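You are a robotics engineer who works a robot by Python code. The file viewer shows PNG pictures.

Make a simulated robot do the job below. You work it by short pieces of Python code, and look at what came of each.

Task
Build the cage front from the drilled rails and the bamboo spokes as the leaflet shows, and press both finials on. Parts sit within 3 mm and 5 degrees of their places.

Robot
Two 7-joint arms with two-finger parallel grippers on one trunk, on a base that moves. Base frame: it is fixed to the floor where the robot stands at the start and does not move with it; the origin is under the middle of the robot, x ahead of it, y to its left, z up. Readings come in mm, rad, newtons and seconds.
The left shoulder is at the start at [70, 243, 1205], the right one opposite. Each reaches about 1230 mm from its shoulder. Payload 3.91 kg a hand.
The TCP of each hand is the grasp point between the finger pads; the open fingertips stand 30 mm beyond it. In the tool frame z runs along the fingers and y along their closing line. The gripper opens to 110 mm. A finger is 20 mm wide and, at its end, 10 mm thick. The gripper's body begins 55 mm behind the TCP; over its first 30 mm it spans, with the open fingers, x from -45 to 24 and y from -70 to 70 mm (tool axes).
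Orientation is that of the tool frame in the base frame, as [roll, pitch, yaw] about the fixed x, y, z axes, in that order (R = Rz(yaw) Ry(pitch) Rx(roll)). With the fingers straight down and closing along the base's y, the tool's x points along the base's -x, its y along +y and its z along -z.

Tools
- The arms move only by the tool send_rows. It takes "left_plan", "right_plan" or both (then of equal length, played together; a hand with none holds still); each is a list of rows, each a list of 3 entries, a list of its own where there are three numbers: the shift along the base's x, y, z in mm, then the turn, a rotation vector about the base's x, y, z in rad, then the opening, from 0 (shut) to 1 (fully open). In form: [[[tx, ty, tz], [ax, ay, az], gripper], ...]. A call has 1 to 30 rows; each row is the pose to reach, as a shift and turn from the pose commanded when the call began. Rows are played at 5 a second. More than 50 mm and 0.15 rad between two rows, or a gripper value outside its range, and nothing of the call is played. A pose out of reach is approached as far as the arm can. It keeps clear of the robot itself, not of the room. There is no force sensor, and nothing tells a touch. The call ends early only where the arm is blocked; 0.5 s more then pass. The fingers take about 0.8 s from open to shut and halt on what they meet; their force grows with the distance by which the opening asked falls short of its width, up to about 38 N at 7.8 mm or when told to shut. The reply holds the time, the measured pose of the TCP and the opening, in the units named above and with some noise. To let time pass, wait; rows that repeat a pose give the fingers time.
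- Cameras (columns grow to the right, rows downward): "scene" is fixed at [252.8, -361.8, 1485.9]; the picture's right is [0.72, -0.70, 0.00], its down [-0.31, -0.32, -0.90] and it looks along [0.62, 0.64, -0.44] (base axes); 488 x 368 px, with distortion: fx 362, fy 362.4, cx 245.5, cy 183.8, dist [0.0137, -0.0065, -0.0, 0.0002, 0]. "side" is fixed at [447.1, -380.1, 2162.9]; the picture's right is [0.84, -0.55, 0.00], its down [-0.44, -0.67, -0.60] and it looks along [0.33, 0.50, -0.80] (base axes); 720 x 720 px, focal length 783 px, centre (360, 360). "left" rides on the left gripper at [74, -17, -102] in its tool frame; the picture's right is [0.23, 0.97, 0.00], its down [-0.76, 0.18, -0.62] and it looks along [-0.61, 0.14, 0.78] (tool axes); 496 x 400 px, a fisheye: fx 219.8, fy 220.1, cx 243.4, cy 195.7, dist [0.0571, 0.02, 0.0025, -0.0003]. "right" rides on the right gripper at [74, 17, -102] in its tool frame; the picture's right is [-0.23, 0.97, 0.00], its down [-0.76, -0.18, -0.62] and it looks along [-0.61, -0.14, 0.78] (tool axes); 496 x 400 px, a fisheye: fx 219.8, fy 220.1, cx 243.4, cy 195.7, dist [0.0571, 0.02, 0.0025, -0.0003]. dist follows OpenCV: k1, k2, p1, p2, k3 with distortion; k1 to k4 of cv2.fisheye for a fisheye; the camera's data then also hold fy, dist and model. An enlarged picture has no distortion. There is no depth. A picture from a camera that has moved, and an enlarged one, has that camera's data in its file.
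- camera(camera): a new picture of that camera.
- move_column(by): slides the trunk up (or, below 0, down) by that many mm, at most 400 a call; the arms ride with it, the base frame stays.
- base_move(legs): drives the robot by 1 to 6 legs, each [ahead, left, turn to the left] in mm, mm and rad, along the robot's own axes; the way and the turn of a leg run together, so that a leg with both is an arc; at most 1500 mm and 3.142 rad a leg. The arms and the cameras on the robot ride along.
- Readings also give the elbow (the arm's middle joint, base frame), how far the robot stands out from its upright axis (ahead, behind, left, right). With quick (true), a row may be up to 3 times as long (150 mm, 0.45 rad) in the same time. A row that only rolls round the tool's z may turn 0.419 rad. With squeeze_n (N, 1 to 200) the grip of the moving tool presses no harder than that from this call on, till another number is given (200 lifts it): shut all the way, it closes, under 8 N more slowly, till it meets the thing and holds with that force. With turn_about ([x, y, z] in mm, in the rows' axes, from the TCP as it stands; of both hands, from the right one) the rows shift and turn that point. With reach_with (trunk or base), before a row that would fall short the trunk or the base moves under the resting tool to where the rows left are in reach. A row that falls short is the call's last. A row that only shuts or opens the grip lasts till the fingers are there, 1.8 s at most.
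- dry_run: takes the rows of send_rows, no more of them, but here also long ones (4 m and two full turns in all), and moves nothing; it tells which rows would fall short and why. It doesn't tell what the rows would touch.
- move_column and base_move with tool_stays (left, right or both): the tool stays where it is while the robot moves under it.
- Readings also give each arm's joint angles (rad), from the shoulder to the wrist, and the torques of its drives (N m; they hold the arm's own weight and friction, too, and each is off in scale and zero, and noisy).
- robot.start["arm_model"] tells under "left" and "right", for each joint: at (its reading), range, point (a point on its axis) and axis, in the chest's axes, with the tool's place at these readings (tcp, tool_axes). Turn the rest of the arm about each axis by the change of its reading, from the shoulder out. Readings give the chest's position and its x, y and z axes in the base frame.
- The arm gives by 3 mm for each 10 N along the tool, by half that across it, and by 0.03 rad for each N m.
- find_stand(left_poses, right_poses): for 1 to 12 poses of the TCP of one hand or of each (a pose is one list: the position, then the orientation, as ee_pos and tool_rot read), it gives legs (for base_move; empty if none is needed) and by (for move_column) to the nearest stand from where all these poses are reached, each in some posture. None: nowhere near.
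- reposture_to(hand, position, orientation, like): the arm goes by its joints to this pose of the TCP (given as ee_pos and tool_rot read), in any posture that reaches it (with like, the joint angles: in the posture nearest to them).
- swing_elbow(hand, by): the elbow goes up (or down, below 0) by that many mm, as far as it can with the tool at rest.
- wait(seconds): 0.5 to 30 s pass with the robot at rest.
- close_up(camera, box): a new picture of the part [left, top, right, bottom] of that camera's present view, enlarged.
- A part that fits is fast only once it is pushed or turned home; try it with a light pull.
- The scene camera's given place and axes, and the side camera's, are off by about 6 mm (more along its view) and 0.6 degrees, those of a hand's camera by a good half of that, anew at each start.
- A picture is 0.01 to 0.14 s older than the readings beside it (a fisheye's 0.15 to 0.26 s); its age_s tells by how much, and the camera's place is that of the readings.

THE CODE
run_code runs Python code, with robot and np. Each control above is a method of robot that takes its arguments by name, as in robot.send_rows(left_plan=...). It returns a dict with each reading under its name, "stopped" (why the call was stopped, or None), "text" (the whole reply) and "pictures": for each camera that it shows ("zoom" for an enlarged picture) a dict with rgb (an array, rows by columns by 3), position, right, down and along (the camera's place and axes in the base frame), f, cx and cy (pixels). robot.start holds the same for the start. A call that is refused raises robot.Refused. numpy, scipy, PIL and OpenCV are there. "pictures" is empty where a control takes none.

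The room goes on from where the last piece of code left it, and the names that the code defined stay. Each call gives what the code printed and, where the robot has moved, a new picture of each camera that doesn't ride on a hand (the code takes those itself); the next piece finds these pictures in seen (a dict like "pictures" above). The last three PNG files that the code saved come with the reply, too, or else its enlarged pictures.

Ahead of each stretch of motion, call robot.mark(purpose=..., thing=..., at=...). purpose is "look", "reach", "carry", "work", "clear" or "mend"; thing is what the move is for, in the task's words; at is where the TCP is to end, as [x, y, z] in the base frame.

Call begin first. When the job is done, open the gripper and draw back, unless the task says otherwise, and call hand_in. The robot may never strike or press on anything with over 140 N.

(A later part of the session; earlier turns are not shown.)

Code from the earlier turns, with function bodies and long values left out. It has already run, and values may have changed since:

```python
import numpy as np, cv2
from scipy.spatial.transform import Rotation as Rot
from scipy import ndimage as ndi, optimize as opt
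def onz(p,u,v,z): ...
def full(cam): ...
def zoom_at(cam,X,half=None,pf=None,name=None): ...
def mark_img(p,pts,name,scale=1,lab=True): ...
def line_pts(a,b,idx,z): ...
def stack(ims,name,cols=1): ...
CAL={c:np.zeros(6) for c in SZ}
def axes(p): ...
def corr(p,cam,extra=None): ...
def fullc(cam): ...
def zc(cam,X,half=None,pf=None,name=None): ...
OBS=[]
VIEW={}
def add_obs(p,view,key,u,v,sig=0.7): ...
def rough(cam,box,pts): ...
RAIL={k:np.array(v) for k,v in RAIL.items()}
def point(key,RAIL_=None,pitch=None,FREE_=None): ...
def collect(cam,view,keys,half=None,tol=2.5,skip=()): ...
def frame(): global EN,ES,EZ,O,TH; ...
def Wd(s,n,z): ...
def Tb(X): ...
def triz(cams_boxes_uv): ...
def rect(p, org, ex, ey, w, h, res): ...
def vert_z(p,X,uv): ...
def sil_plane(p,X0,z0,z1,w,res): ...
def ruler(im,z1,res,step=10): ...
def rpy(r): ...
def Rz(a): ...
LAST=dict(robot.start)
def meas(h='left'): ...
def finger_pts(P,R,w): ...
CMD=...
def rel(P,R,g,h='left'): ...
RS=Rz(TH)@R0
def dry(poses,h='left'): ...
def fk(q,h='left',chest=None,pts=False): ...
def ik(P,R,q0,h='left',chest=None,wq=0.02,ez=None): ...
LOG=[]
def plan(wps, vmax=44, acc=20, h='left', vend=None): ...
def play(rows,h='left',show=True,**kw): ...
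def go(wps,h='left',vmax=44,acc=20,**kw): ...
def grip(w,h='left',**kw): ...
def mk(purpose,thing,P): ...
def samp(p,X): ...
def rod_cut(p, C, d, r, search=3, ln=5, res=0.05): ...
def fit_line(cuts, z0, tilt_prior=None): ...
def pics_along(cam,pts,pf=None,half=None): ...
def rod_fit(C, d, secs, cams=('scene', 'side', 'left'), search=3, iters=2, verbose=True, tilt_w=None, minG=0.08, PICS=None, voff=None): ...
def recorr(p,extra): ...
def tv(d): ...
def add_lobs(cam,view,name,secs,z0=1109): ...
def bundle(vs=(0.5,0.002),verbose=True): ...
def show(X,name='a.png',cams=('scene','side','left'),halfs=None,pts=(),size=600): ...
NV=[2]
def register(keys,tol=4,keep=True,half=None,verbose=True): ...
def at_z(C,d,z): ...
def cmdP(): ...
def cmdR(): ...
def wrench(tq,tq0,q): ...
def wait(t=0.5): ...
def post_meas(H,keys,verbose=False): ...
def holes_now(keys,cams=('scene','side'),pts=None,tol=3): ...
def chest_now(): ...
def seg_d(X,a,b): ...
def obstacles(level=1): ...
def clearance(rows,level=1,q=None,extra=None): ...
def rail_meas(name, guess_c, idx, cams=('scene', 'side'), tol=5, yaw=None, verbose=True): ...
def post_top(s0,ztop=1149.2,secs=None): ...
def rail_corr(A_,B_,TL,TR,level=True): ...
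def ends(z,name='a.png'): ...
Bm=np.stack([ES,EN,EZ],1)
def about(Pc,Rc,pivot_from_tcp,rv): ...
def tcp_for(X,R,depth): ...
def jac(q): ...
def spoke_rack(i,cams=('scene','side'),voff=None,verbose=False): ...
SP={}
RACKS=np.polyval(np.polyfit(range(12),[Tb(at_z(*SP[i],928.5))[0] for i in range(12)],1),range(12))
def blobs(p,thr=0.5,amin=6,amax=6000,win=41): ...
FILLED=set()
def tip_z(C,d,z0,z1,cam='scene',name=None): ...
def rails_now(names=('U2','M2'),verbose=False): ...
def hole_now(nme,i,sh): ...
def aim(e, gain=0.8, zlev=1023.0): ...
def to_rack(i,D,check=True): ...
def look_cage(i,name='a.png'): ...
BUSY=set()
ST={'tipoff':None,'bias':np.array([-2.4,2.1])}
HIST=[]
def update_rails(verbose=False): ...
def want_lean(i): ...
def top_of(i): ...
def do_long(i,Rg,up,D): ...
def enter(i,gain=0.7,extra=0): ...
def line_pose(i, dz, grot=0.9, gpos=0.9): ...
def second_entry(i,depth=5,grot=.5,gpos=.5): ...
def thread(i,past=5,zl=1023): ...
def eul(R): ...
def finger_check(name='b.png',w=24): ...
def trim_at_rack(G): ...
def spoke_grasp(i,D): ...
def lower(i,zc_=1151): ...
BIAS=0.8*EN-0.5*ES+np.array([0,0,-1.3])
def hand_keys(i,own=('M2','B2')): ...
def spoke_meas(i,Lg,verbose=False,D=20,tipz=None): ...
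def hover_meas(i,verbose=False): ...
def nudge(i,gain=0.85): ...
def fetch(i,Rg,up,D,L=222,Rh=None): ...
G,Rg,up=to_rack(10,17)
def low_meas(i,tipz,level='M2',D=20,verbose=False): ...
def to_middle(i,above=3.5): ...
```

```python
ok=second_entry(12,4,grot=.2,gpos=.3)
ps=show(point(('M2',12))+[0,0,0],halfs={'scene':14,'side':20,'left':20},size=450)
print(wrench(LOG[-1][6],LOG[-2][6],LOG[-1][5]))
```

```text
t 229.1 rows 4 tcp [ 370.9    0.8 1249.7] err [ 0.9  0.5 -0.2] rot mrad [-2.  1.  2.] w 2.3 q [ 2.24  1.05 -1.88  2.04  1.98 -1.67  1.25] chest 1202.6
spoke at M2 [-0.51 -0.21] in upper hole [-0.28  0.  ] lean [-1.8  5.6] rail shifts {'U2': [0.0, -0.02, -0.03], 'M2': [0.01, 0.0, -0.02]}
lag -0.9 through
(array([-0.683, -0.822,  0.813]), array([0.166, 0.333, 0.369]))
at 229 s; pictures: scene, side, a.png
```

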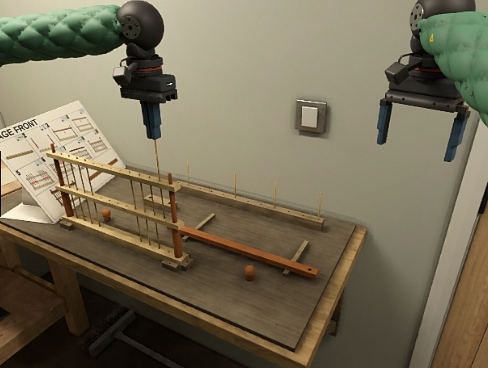

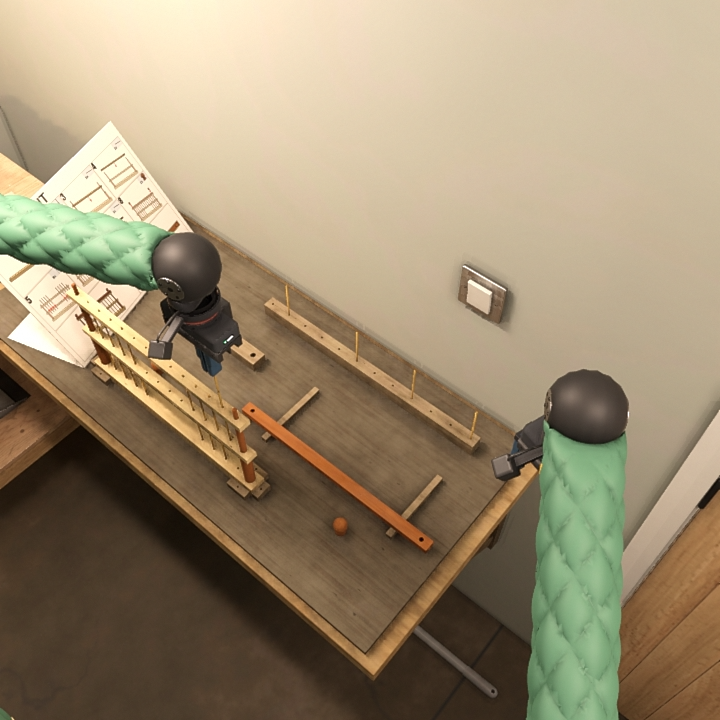

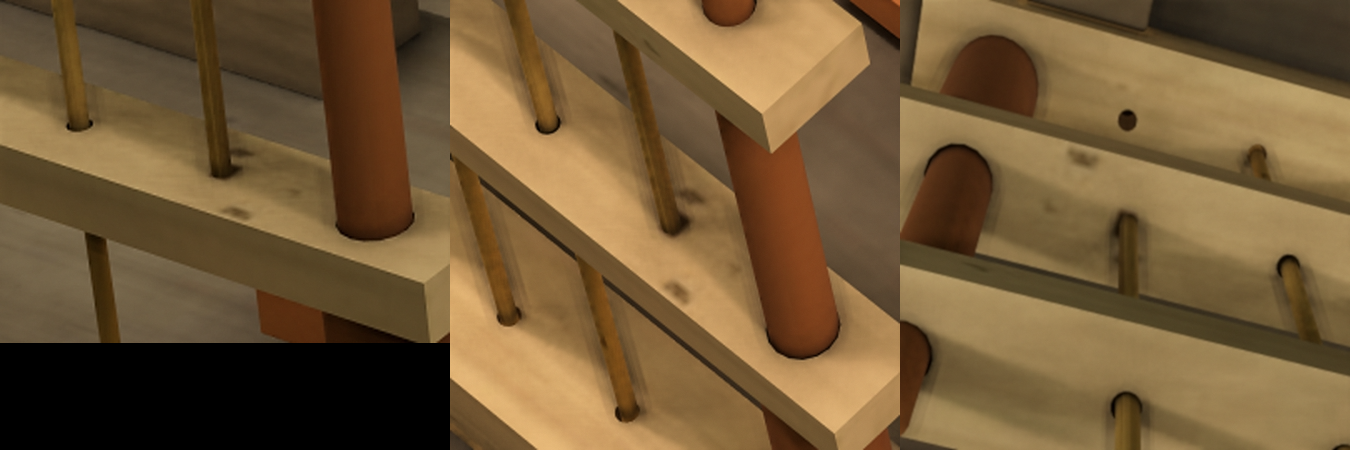

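```python
z0=(meas()[0]-cmdP())[2];c0=cmdP()
play([(c0+[0,0,-z],cmdR(),0) for z in (3,7,12)]);lag=(meas()[0]-cmdP())[2]-z0;print(lag,wrench(LOG[-1][6],LOG[-2][6],LOG[-1][5])[0])
show(point(('M2',12))+[0,0,-10],'b.png',cams=('scene',),halfs={'scene':14},size=450)
if lag<2.5:
    lower(12);look_cage(12)
```

```text
t 230.2 rows 3 tcp [ 370.3    1.8 1236.5] err [ 0.3  1.5 -1.4] rot mrad [-2.  1.  2.] w 2.3 q [ 2.22  1.06 -1.89  2.05  1.96 -1.66  1.25] chest 1202.6
-1.2000000000000455 [-0.127  1.005 -1.224]
t 232.0 rows 7 tcp [ 369.5    0.9 1151.2] err [-0.7  0.8  0.2] rot mrad [-3.  2.  2.] w 2.3 q [ 2.14  1.08 -1.95  2.11  1.85 -1.55  1.27] chest 1205.7
at 232 s; pictures: scene, side, b.png, a.png
```

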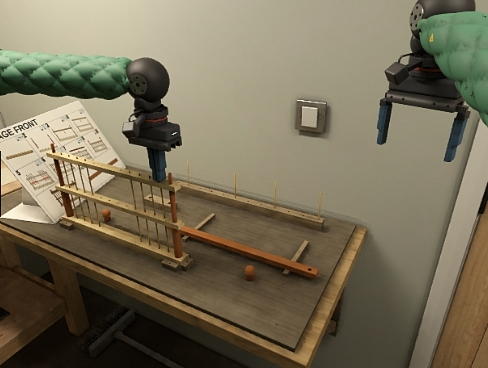

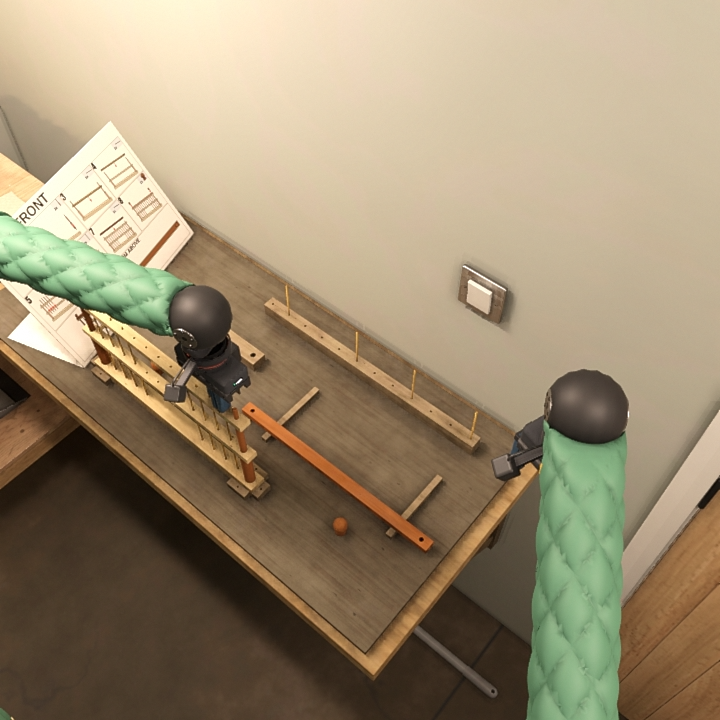

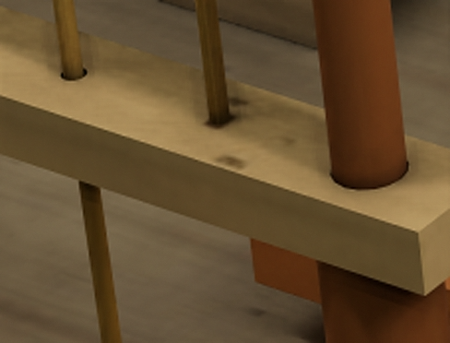

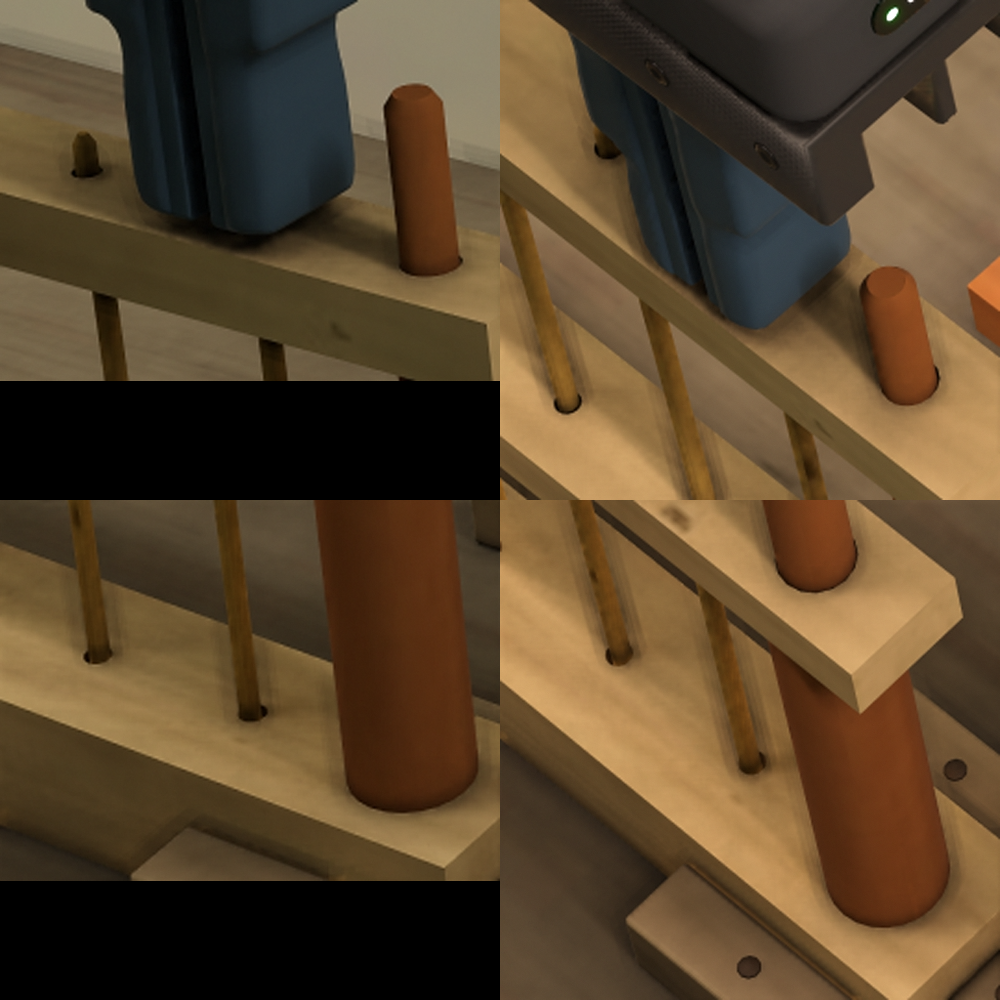

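```python
def clearance(rows,level=1,q=None,extra=None,chest=None,quiet=False):
    q=np.array(q if q is not None else LAST['left_joint angles']);Ob=obstacles(level);out=[];chest=chest or chest_now()
    if extra is not None: Ob=np.vstack([Ob,extra])
    for P,R,g in rows:
        q,e,el,mg=ik(P,R,q,chest=chest,wq=0.1)
        _,_,pp,_=fk(q,chest=chest,pts=True)
        T=(Ob-P)@R
        box=lambda lo,hi: np.linalg.norm(np.maximum(np.maximum(np.array(lo)-T,T-np.array(hi)),0),axis=1).min()
        arm=min(seg_d(Ob,pp[4],pp[5]).min()-48,seg_d(Ob,pp[3],pp[4]).min()-55,seg_d(Ob,pp[1],pp[3]).min()-72)
        body=min(box([-25,-72,-95],[25,72,-50]),box([-46,-25,-95],[25,25,-55]),seg_d(Ob,P-R[:,2]*95,P-R[:,2]*190).min()-42)
        out.append((arm,body,box([40,-45,-135],[105,10,-80]),box([-10,-g*55-17,-55],[10,g*55+17,26]),e))
    out=np.array(out)
    if not quiet: print('min clearance arm/body/camera/fingers',out[:,:4].min(0).round(0),'ik err',out[:,4].max().round(1),'q end',q.round(2),'elbow',Tb(pp[3]).round(0))
    return out
for i in (1,5,8,11):
    C,d=SP[i];p=zc('scene',C,12);zs=np.arange(1022,1008,-0.1);X=np.array([at_z(C,d,z) for z in zs]);im=samp(p,X);f=np.log(im[:,0,0]+12)-np.log(im[:,0,2]+12) if im.ndim==3 else None
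    print(i,'top',zs[np.argmax(np.gradient(ndi.gaussian_filter1d(f,3)))] if f is not None and len(f)==len(zs) else im.shape)
def to_rack(i,D,what='long spoke'):
    G,Rg,up=spoke_grasp(i,D);c0=cmdP();R1=cmdR()
    rows=[(c0,R1,12/110),(c0+[0,0,0.5],R1,12/110)]
    sv=CMD['left'];CMD['left']=list(rows[-1])
    rows2=plan([(c0+[0,0,55]+4*EN,R1,12/110,22),(G+BIAS+up*60,Rg,24/110,34),(G+BIAS,Rg,24/110,0,14)])
    CMD['left']=sv
    o=clearance(rows2[2:],2)
    t=robot.dry_run(left_plan=[rel(*x) for x in rows2[-30:]])['text']
    assert 'every row' in t and o[:,:3].min()>20 and o[:,3].min()>8,t
    mk('clear',what,c0+[0,0,55]);play(rows,show=False)
    mk('reach','short spoke',G);play(rows2)
    P,R=meas();print('finger centre - aim',((P+R@[1,0,0]-G)@Bm).round(1),'elbow',Tb(LAST['left_elbow']).round(0));return G,Rg,up
G,Rg,up=to_rack(11,10);FILLED.add(12)
stack([top_of(j) for j in sorted(FILLED)],'c.png',len(FILLED))
ps=finger_check()
```

```text
1 top 1014.4999999999983
5 top 1014.8999999999984
8 top 1014.8999999999984
11 top 1014.4999999999983
min clearance arm/body/camera/fingers [ 82.  94. 111.  34.] ik err 0.0 q end [ 1.75  0.32 -1.92  0.96  1.9  -1.45  0.88] elbow [ 294.  -14. 1277.]
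t 238.1 rows 17 tcp [ 655.5  323.5 1029.1] err [1.5 0.2 0.4] rot mrad [-0.  2. -1.] w 23.2 q [ 1.76  0.32 -1.94  0.96  1.91 -1.44  0.88] chest 1201.4
finger centre - aim [ 1.   0.  -0.9] elbow [ 291.  -28. 1291.]
at 238 s; pictures: scene, side, c.png, b.png
```

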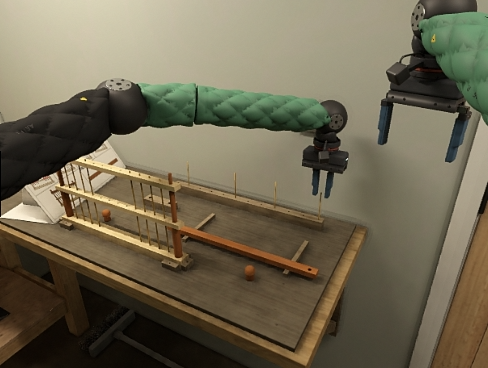

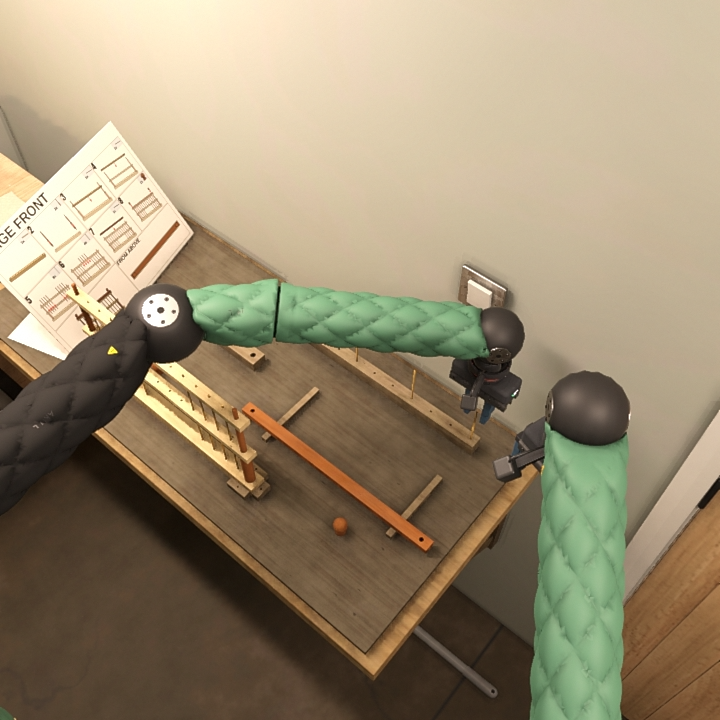

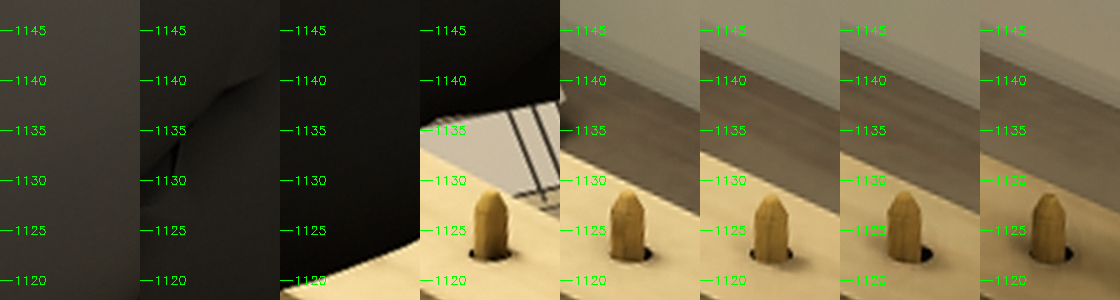

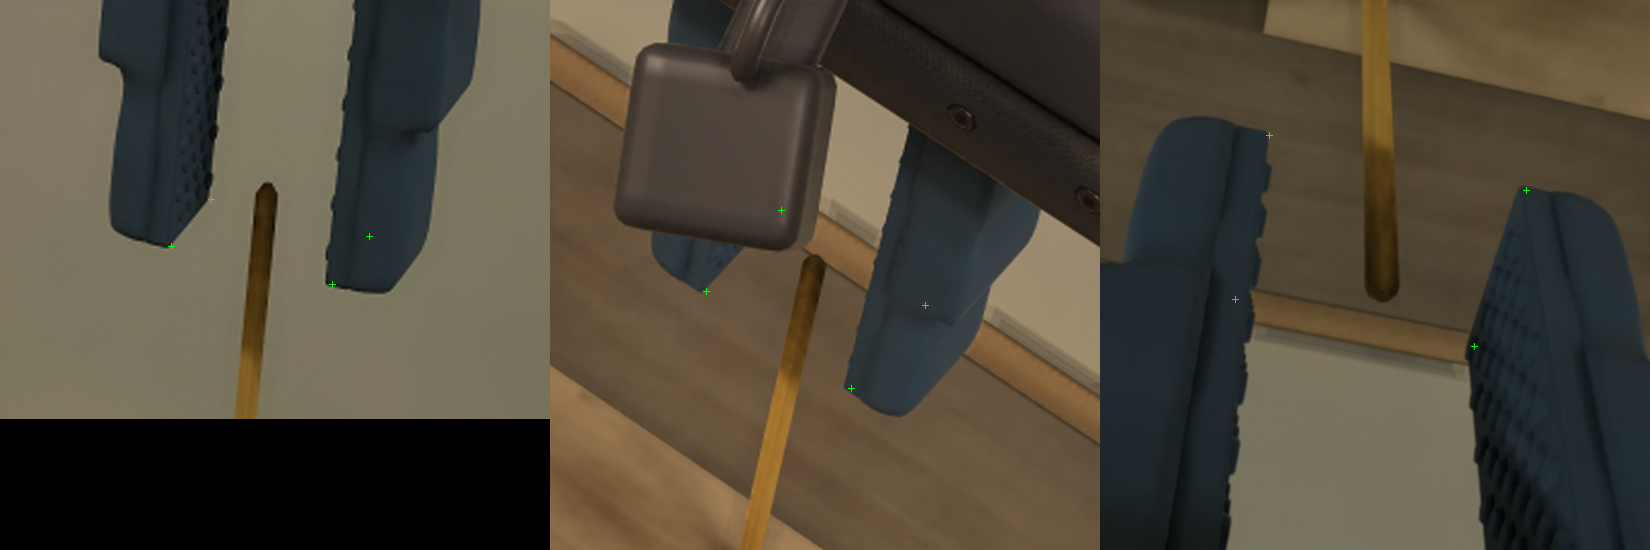

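```python
def rails_now(names=('U2','M2'),verbose=False,own=None):
    out={}
    for nme in names:
        idx=[j for j in range(1,13) if j not in FILLED and (j not in BUSY or (own and nme in own)) and (nme,j) not in(('M2',12),('U2',8))]
        if not idx: continue
        r0=RAIL[nme];hn=holes_now([(nme,j) for j in idx],tol=2.5);E=[]
        for k,rr in hn.items():
            for o,dd in rr:
                X=o+dd*(r0[2]-o[2])/dd[2];E.append((X-point(k))@Bm)
        if len(E)<2: continue
        E=np.array(E);m=np.median(E,0);out[nme]=(m[0],m[1],0)
        if verbose: print(nme,E[:,:2].round(2).tolist())
    return out
def fetch(i,Rg,up,D,L=112,Rh=None):
    Rh=RS if Rh is None else Rh
    r=grip(0,squeeze_n=14);assert 0.8<r['left_width']<4.5,r['left_width']
    ST['tipoff']=meas()[0][2]-900.5;ST['D']=D;ST['L']=L;BUSY.clear();BUSY.add(i)
    HU=point(('U2',i));Ph=HU+[0,0,ST['tipoff']+6.5-1]+ST['bias'][0]*ES+ST['bias'][1]*EN
    c0=cmdP();ds=np.clip((c0-Ph)@ES*0.3,-90,90)
    rows=plan([(c0+up*60,Rg,0,25,22),(Ph+120*EN+[0,0,46]+ds*ES,Rh,0,70),(Ph+[0,0,40],Rh,0,14),(Ph,Rh,0,0,9)],vmax=42,acc=14)
    t=robot.dry_run(left_plan=[rel(*x) for x in rows])['text'];assert 'every row' in t,t
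    o=clearance(rows,2);assert o[:,:3].min()>20
    mk('carry','short spoke',HU+[0,0,27])
    play(rows);wait(0.5)
    sh=rails_now(verbose=True,own=('M2',))
    for k in sh: RAIL[k][:3]+=sh[k][0]*ES+sh[k][1]*EN
    return hover_meas(i,True)
ST['bias']=np.array([-0.6,0.2])
e=fetch(8,Rg,up,10)
HU=point(('U2',8));ps=show(HU+[0,0,5],pts=[HU],halfs={'scene':14,'side':20,'left':24},size=450)
```

```text
t 239.6 rows 1 tcp [ 656.1  324.2 1029.2] err [2.2 1.  0.5] rot mrad [-6.  1. -1.] w 2.1 q [ 1.76  0.32 -1.93  0.96  1.91 -1.45  0.87] chest 1201.4
min clearance arm/body/camera/fingers [ 88. 177. 185. 109.] ik err 0.0 q end [ 2.31  1.27 -1.9   2.05  1.94 -1.81  1.08] elbow [-162. -257. 1318.]
t 245.2 rows 23 tcp [ 246.2    1.  1256.1] err [-0.8  0.6 -0.9] rot mrad [-1.  1. -2.] w 2.1 q [ 2.3   1.26 -1.89  2.05  1.93 -1.8   1.08] chest 1203.9
wait t 245.7 err [-0.6  0.6 -0.8]
U2 [[0.13, 0.01], [0.19, 0.05], [0.11, -0.1], [0.18, 0.12], [0.14, 0.03], [0.14, 0.11]]
M2 [[-0.31, 0.17], [-0.18, 0.12], [-0.38, 0.08], [-0.26, 0.19], [-0.14, 0.11], [-0.21, 0.19], [-0.13, 0.05], [-0.19, 0.28]]
left44 8 res [0.03 0.02 0.09 0.05 0.02 0.06 0.04 0.06] off [ 0.23 -0.63 -0.09] [-1.9  1.5 -2.2]
  scene [(-106, 0.07, 1.65), (-94, 0.02, 1.6), (-82, 0.05, 1.62), (-70, 0.0, 1.62), (-58, 0.03, 1.65), (-46, 0.03, 1.65), (-34, -0.02, 1.65), (-22, 0.01, 1.67)]
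  side [(-106, -0.0, 1.62), (-94, -0.02, 1.6), (-82, -0.07, 1.65), (-70, 0.0, 1.52), (-58, -0.05, 1.62), (-46, -0.05, 1.62), (-34, -0.04, 1.62), (-22, 0.46, 1.62)]
  left [(-106, 0.01, 1.6), (-94, 0.04, 1.62), (-82, -0.11, 1.57), (-70, -0.03, 1.65), (-58, -0.02, 1.6), (-46, -0.01, 1.65), (-34, 0.04, 1.65)]
spoke at hole [0.62 0.05] lean [  1.2 -11.8] at pads [ 2.1 -2.3]
tip above rail 4.1 (seen 4.1) cmd-spoke [-1.36  0.11]
at 246 s; pictures: scene, side, a.png
```

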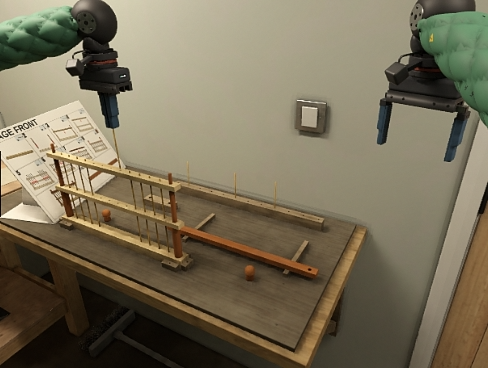

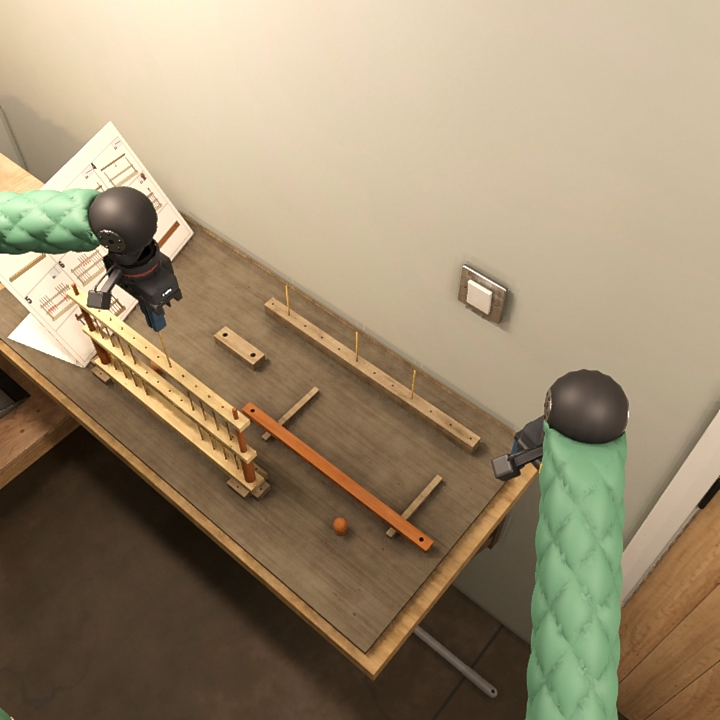

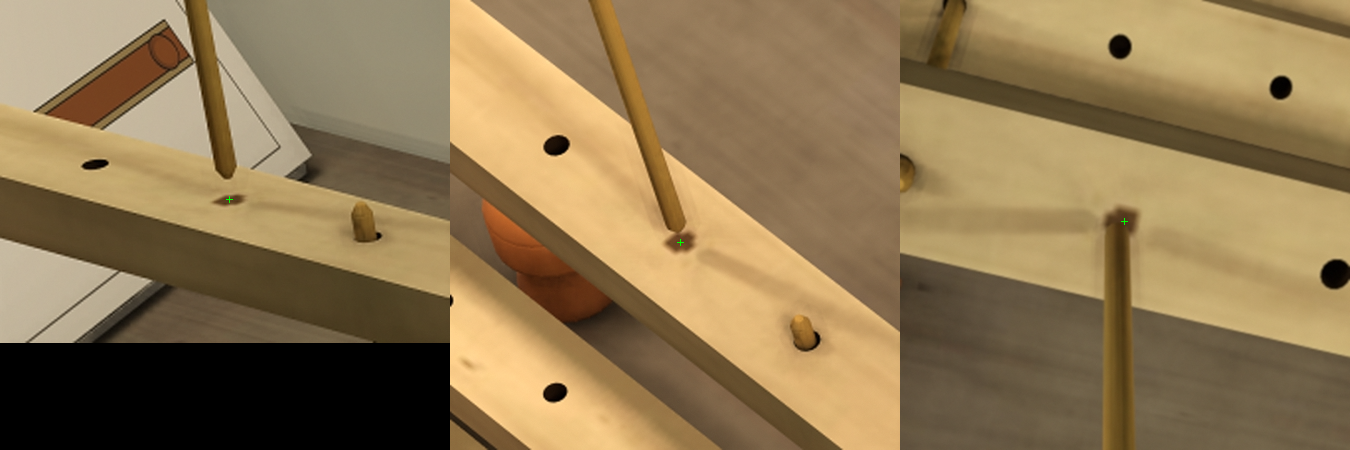

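```python
def enter(i,gain=0.7,extra=0):
    e=ST['e'];HU=point(('U2',i));mk('work','short spoke',HU+[0,0,27])
    sh=-gain*(e[0]*ES+e[1]*EN);c0=cmdP();R1=cmdR();z0=(meas()[0]-cmdP())[2];tot=ST['h']+4.5+extra;n=max(int(round(tot/1.9)),3)
    play([(c0+sh*min((k+1)/max(n-3,1),1)+[0,0,-tot*(k+1)/n],R1,0) for k in range(n)],squeeze_n=30)
    lag=(meas()[0]-cmdP())[2]-z0
    C,d,e,vo=spoke_meas(i,ST['L'],D=ST['D'],tipz=1122);ST.update(C=C,d=d,e=e)
    ok=np.hypot(*e[:2])<1.45 and lag<2.6;print('lag %.1f'%lag,'entered' if ok else 'NOT entered');return ok
def low_meas(i,tipz,level='M2',D=20,verbose=False):
    P,R=meas();sh=rails_now(verbose=verbose);sv={}
    for k in sh: sv[k]=RAIL[k].copy();RAIL[k][:3]+=sh[k][0]*ES+sh[k][1]*EN
    try:
        vo=register(hand_keys(i,own=()),keep=False,verbose=verbose,tol=4.5,half=50)
        H=point((level,i));HU=point(('U2',i))
        zs=[z for z in (1078,1071,1064,1057,1050,1043,1036,1031) if z>tipz+4]
        C,d=rod_fit(HU,EZ,[(z-HU[2],1.62) for z in zs],voff=vo,verbose=verbose,search=3,iters=3)
        e=Tb(at_z(C,d,H[2]))-Tb(H);eu=Tb(C)-Tb(HU)
    finally:
        for k in sh: RAIL[k]=sv[k]
    print('spoke at',level,e[:2].round(2),'in upper hole',eu[:2].round(2),'lean',tv(d).round(1),'rail shifts',{k:np.round(v,2).tolist() for k,v in sh.items()})
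    return C,d,e,sh
def to_middle(i,above=4,verbose=False):
    tz=meas()[0][2]-ST['tipoff'];a=line_pose(i,tz-(1023+above),0.85,0.85)
    go([(a[0],a[1],0)],vmax=22,acc=8);wait(0.5)
    C,d,e,sh=low_meas(i,1027,D=ST['D'],verbose=verbose);ST.update(C=C,d=d,e=e)
    print('tip',tip_z(C,d,1024,1034),meas()[0][2]-ST['tipoff']);return e
if enter(8): e=to_middle(8,verbose=True)
ps=show(point(('M2',8))+[0,0,5],halfs={'scene':14,'side':20,'left':24},size=450)
```

```text
t 247.0 rows 5 tcp [ 246.6    2.9 1248.2] err [ 0.   2.7 -0.1] rot mrad [-3.  1. -1.] w 1.6 q [ 2.28  1.26 -1.89  2.05  1.92 -1.79  1.08] chest 1203.9
spoke at hole [0.42 0.47] lean [  0.6 -10.4] at pads [ 1.6 -3.6]
lag 0.6 entered
t 249.1 rows 8 tcp [ 246.2    0.2 1155.9] err [ 0.1 -0.8 -0.5] rot mrad [-1. -3. -2.] w 1.6 q [ 2.2   1.31 -1.96  2.12  1.82 -1.67  1.08] chest 1204.5
wait t 249.6 err [-0.1 -0.6 -0.5]
U2 [[-0.13, -1.19], [-0.05, -1.07], [-0.05, -1.32], [-0.09, -1.11], [-0.08, -1.12]]
M2 [[0.22, -0.46], [0.12, -0.48], [0.06, -0.38], [0.18, -0.39], [0.11, -0.45], [0.16, -0.3]]
left46 7 res [0.51 0.2  0.04 0.16 0.3  0.61 2.33] off [ 0.8  -1.61 -1.02] [-7.7  4.  -7.8]
  scene [(-44, 0.13, 1.62), (-51, 0.11, 1.65), (-58, 0.16, 1.65), (-65, 0.14, 1.62), (-72, 0.14, 1.62), (-79, 0.17, 1.6), (-86, 0.17, 1.65)]
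  side [(-44, -0.09, 1.55), (-51, -0.09, 1.6), (-58, -0.06, 1.62), (-65, -0.09, 1.6), (-72, -0.09, 1.6), (-79, -0.09, 1.6), (-86, -0.11, 1.62)]
  left [(-44, 0.04, 1.62), (-51, 0.02, 1.6), (-58, -0.18, 1.4), (-65, -0.21, 1.37), (-72, -0.2, 1.37), (-79, 0.02, 1.55), (-86, 0.03, 1.6)]
spoke at M2 [ 0.85 -1.1 ] in upper hole [ 0.3  -0.94] lean [-8.2 -3.4] rail shifts {'U2': [-0.08, -1.12, 0.0], 'M2': [0.14, -0.42, 0.0]}
tip 1028.3000000000052 1026.6000000000054
at 250 s; pictures: scene, side, a.png
```

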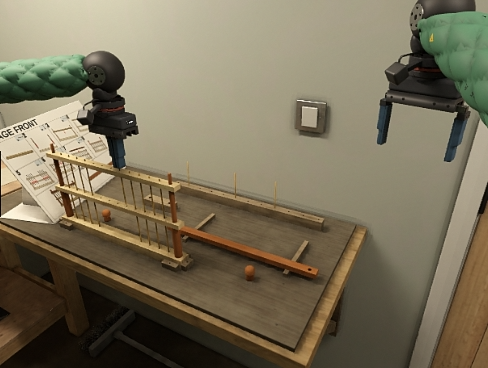

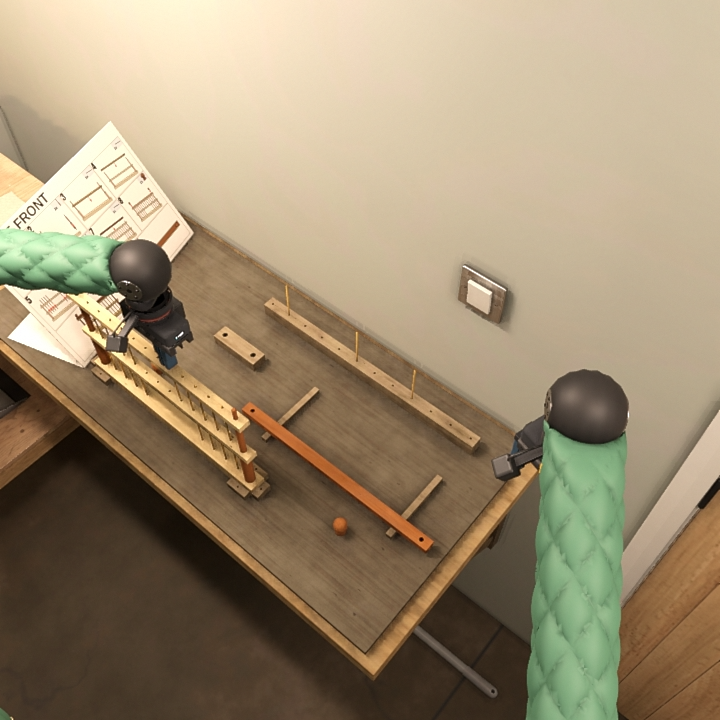

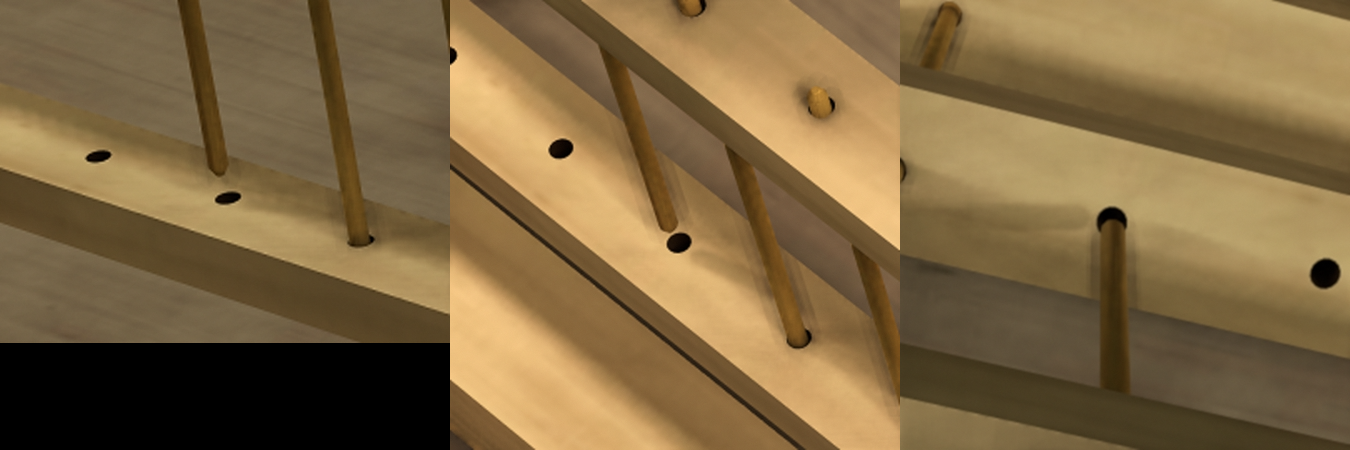

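```python
def seat_short(i,dn=0.0,ds=0.0,rv=np.zeros(3),zend=1149.3):
    P,R=meas();tot=P[2]-zend;c0,R1=about(cmdP()+dn*EN+ds*ES,cmdR(),np.array([0,0,1117.7-P[2]]),rv);n=max(int(round(tot/1.7)),3)
    play([(cmdP()+(c0-cmdP())*min((k+1)/2,1)+[0,0,-tot*(k+1)/n],R1,0) for k in range(n)])
    look_cage(i)
seat_short(8,dn=0.7)
show(point(('M2',8))+[0,0,3],'b.png',cams=('left',),halfs={'left':24},size=450)
```

```text
t 250.6 rows 4 tcp [ 245.6    1.7 1150.2] err [-0.5 -0.1  0.4] rot mrad [-2. -4. -3.] w 1.6 q [ 2.19  1.31 -1.96  2.12  1.81 -1.66  1.08] chest 1204.5
at 251 s; pictures: scene, side, a.png, b.png
```

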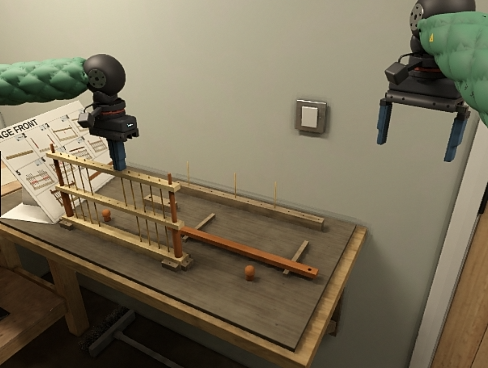

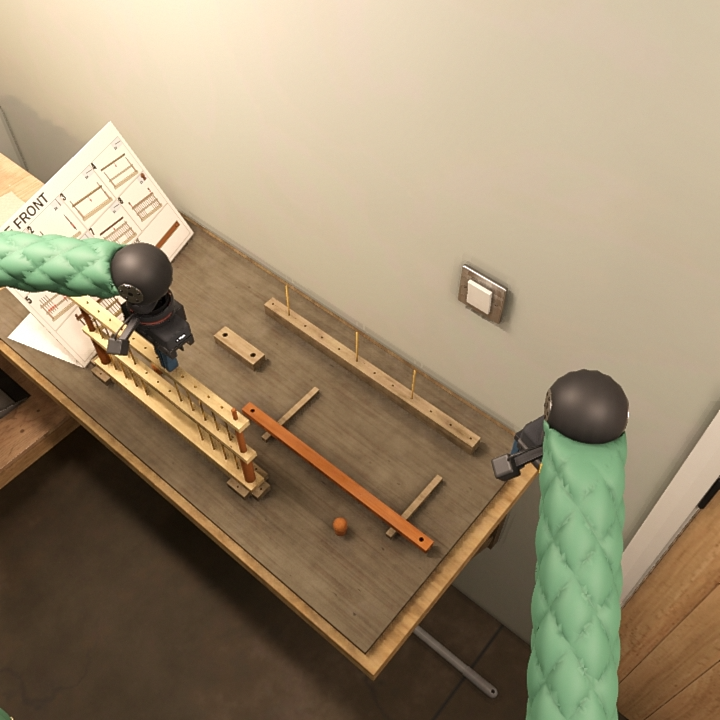

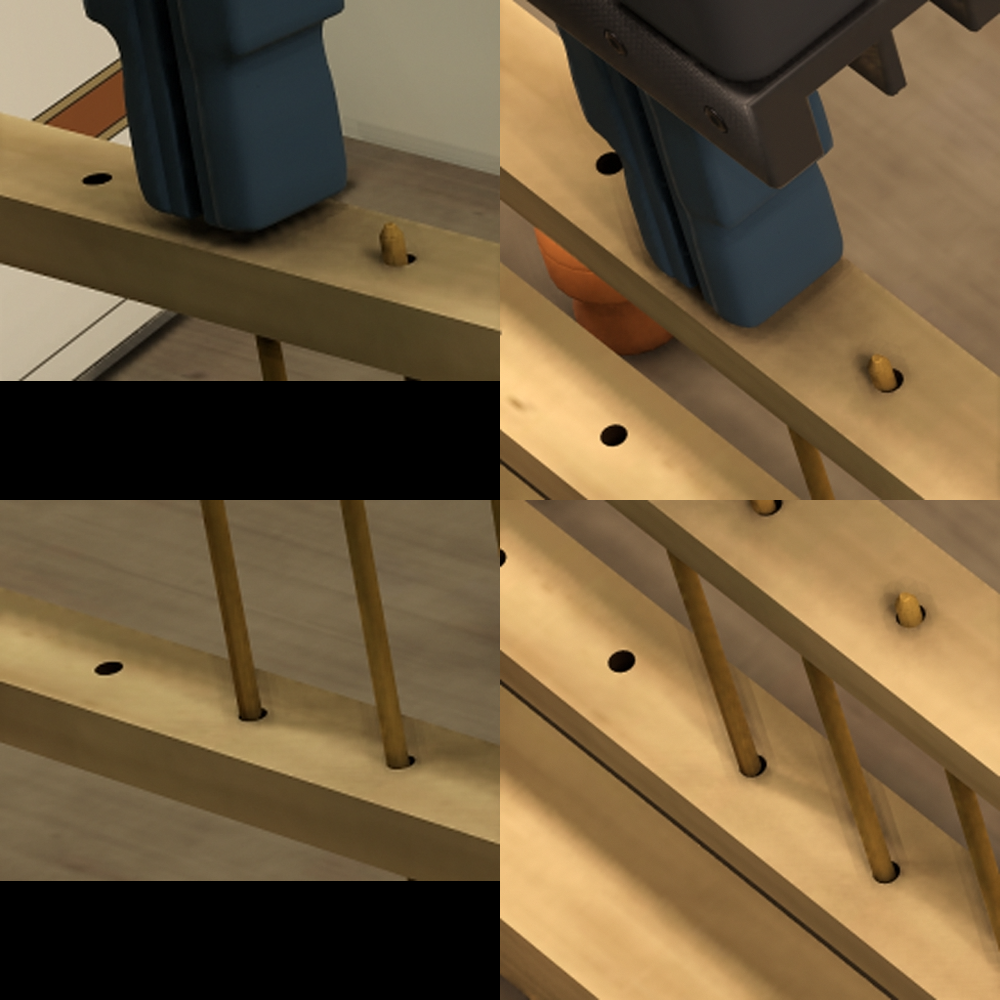

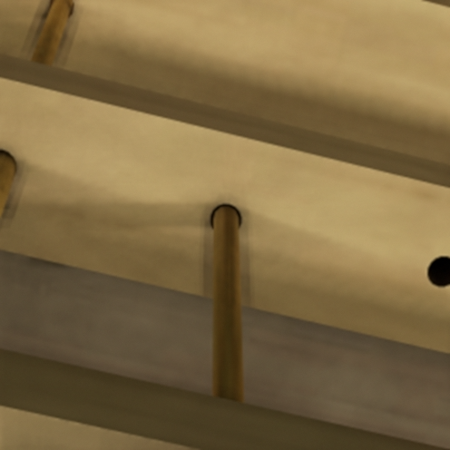

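```python
def register(keys,tol=4,keep=False,half=None,verbose=True):
    view='left%d'%NV[0];NV[0]+=1;n0=len(OBS)
    collect('left',view,keys,half=half,tol=tol,skip=[('M',12),('U',8),('M2',12),('U2',8)])
    L=OBS[n0:];del OBS[n0:]
    if not L: print('no holes seen');return np.zeros(6)
    cam,o,M=VIEW[view]
    while True:
        Pk=np.array([point(q[1]) for q in L]);D=np.array([q[2] for q in L])
        def f(x,raw=False):
            c=CAL['left']+x;Y=((Pk-o)@M-c[:3])@Rot.from_rotvec(c[3:]).as_matrix();n=np.linalg.norm(Y,axis=1,keepdims=True);e=(Y/n-D)*n
            return np.linalg.norm(e,axis=1) if raw else np.concatenate([(e/0.12).ravel(),x/np.array([.8]*3+[.002]*3)])
        x=opt.least_squares(f,np.zeros(6),loss='cauchy',f_scale=2,x_scale=[1,1,1,.003,.003,.003]).x;e=f(x,True)
        if e.max()<0.3 or len(L)<=2: break
        L.pop(int(e.argmax()))
    if verbose: print(view,[q[1] for q in L],'res',e.round(2),'off',x[:3].round(2),(x[3:]*1000).round(1))
    return x
def spoke_grasp(i,D):
    ln=0.023;ztop=1014.7
    Rg=Rot.from_rotvec(-ln*ES).as_matrix()@RS;up=-Rg[:,2]
    top=Wd(RACKS[i],319.4+ln*(ztop-928.5),ztop)
    return top+up*(25-D),Rg,up
BIAS=0.6*EN-0.7*ES+np.array([0,0,-0.5])
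G,Rg,up=to_rack(8,10,'short spoke');FILLED.add(8);trim_at_rack(G)
stack([top_of(j) for j in (8,9)],'c.png',2)
ST['bias']=np.array([-1.0,0.2])
def short_until_middle(i,Rg,up):
    e=fetch(i,Rg,up,10)
    for k in range(2):
        if np.hypot(*e[:2])>1.45: e=nudge(i,0.7 if k==0 else 0.6)
    if np.hypot(*e[:2])<=1.45 and enter(i):
        e=to_middle(i,verbose=True);show(point(('M2',i))+[0,0,5],halfs={'scene':14,'side':20,'left':24},size=450)
    else: show(point(('U2',i))+[0,0,5],halfs={'scene':14,'side':20,'left':24},size=450)
short_until_middle(7,Rg,up)
```

```text
min clearance arm/body/camera/fingers [94. 98. 95. 48.] ik err 0.0 q end [ 1.79  0.55 -1.95  1.16  1.87 -1.43  0.85] elbow [ 168.  -27. 1288.]
t 256.1 rows 17 tcp [ 514.6  322.9 1027.4] err [-1.7  0.6 -1.8] rot mrad [-2.  3. -3.] w 24.1 q [ 1.8   0.55 -1.96  1.17  1.87 -1.42  0.84] chest 1204.9
finger centre - aim [-2.4  0.2 -2.3] elbow [ 165.  -39. 1302.]
t 256.9 rows 1 tcp [ 516.5  322.4 1031. ] err [-1.5  0.2  0.2] rot mrad [-4.  2. -2.] w 16.0 q [ 1.8   0.55 -1.96  1.17  1.87 -1.42  0.84] chest 1204.9
t 258.0 rows 1 tcp [ 516.8  322.4 1031.5] err [-1.3  0.2  0.7] rot mrad [ 0.  3. -3.] w 1.8 q [ 1.81  0.55 -1.96  1.17  1.87 -1.42  0.85] chest 1204.9
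min clearance arm/body/camera/fingers [103. 187. 175. 111.] ik err 0.0 q end [ 2.32  1.32 -1.9   2.04  1.92 -1.84  1.04] elbow [-177. -274. 1305.]
t 263.4 rows 22 tcp [ 213.7   -0.8 1261.4] err [-2.1 -1.2  2.1] rot mrad [ 1.  1. -5.] w 2.2 q [ 2.31  1.32 -1.89  2.04  1.91 -1.84  1.03] chest 1203.8
wait t 263.9 err [-2.  -1.2  2.1]
U2 [[-0.03, -0.03], [-0.06, 0.02], [0.09, -0.14], [-0.04, -0.03]]
M2 [[0.15, 0.06], [0.16, 0.12], [0.05, 0.15], [0.14, 0.12], [0.07, 0.16], [0.2, 0.2]]
left47 [('U2', 5), ('U2', 6), ('M2', 5), ('M2', 6), ('M2', 7), ('C', 0)] res [0.07 0.04 0.05 0.06 0.08 0.04] off [ 1.   -0.77 -0.64] [ 1.5  0.7 -0.5]
  scene [(-108, 0.11, 1.62), (-96, 0.08, 1.65), (-84, 0.07, 1.65), (-71, 0.04, 1.67), (-59, 0.12, 1.65), (-46, 0.16, 1.65), (-34, 0.06, 1.65), (-22, 0.1, 1.65)]
  side [(-108, -0.04, 1.62), (-96, -0.01, 1.6), (-84, -0.11, 1.6), (-71, -0.12, 1.6), (-59, -0.12, 1.6), (-46, -0.09, 1.62), (-34, -0.09, 1.62)]
  left [(-108, -0.01, 1.62), (-96, 0.03, 1.62), (-84, -0.23, 1.42), (-71, -0.22, 1.45), (-59, 0.07, 1.7), (-46, 0.06, 1.65), (-34, -0.05, 1.55), (-22, -0.79, 1.97)]
spoke at hole [-1.5  -0.83] lean [-1.8 -2.5] at pads [ 1.3 -0.2]
tip above rail 5.7 (seen 5.7) cmd-spoke [0.53 1.06]
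t 264.8 rows 2 tcp [ 216.4   -0.5 1257.6] err [-0.5 -1.5  0.1] rot mrad [ 1.  1. -5.] w 2.2 q [ 2.3   1.31 -1.89  2.04  1.91 -1.83  1.04] chest 1203.8
wait t 265.3 err [-0.4 -1.4 -0. ]
spoke at hole [0.74 0.37] lean [-2.5 -1.4] at pads [0.7 0.8]
tip above rail 3.5 (seen 3.5) cmd-spoke [-0.66  0.44]
t 266.3 rows 4 tcp [ 215.9    1.3 1251.4] err [-0.5  0.6  1.9] rot mrad [-1. -1. -5.] w 1.8 q [ 2.34  1.31 -1.93  2.05  1.91 -1.82  1.03] chest 1203.0
spoke at hole [ 0.12 -0.28] lean [-2.9  0.2] at pads [ 0.7 -1.5]
lag 1.9 entered
t 268.2 rows 8 tcp [ 216.3    2.2 1156.7] err [-0.2  1.2  0.4] rot mrad [-1.  0. -5.] w 1.8 q [ 2.23  1.36 -1.99  2.12  1.8  -1.7   1.03] chest 1203.1
wait t 268.7 err [-0.2  0.9  0.8]
U2 [[0.64, 0.6], [0.43, 1.06], [0.46, 1.18]]
M2 [[0.05, 0.49], [0.2, 0.41], [0.03, 0.56], [0.17, 0.5]]
left50 [('U2', 5), ('U2', 6), ('M2', 5), ('M2', 6)] res [0.01 0.08 0.07 0.04] off [-0.17 -1.14 -0.19] [0.6 1.2 1.2]
  scene [(-44, 0.01, 1.65), (-51, -0.0, 1.65), (-58, -0.01, 1.65), (-65, -0.02, 1.65), (-72, -0.02, 1.65), (-79, -0.01, 1.62), (-86, -0.04, 1.65)]
  side [(-51, -0.12, 1.52), (-58, 0.07, 1.57), (-65, 0.04, 1.65), (-72, 0.1, 1.52), (-79, -0.01, 1.62), (-86, -0.02, 1.62)]
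  left [(-44, -0.01, 1.62), (-51, -0.01, 1.62), (-58, 0.07, 1.6), (-65, 0.04, 1.57), (-72, -0.11, 1.37), (-79, -0.09, 1.4), (-86, 0.16, 1.6)]
spoke at M2 [0.43 0.98] in upper hole [0.06 0.73] lean [-2.6  3.3] rail shifts {'U2': [0.46, 1.06, 0.0], 'M2': [0.11, 0.49, 0.0]}
tip 1026.300000000007 1025.9000000000096
at 269 s; pictures: scene, side, c.png, a.png
```

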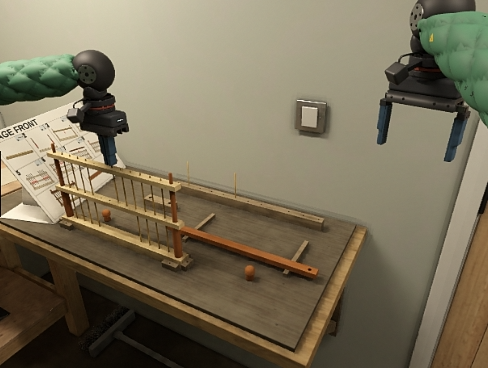

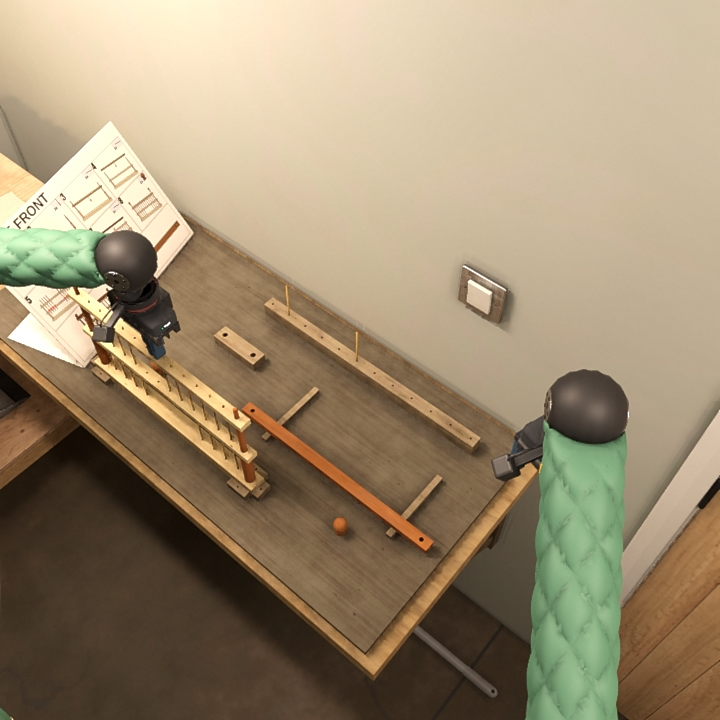

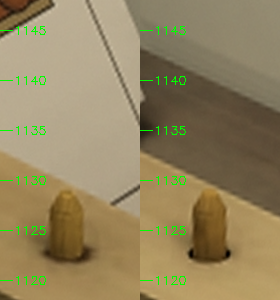

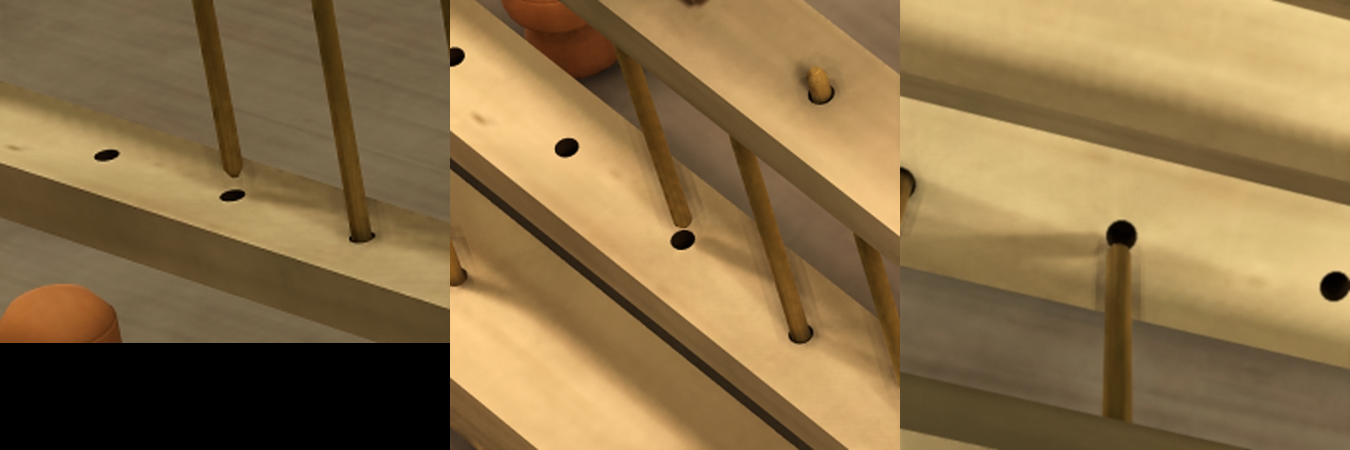

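```python
seat_short(7,dn=-1.0,ds=-0.3,zend=1150)
show(point(('M2',7))+[0,0,3],'b.png',cams=('left',),halfs={'left':24},size=450)
```

```text
t 269.8 rows 4 tcp [ 217.9    0.1 1150. ] err [1.6 0.2 0.8] rot mrad [ 1. -1. -5.] w 1.8 q [ 2.22  1.37 -1.99  2.13  1.78 -1.69  1.04] chest 1203.1
at 270 s; pictures: scene, side, a.png, b.png
```

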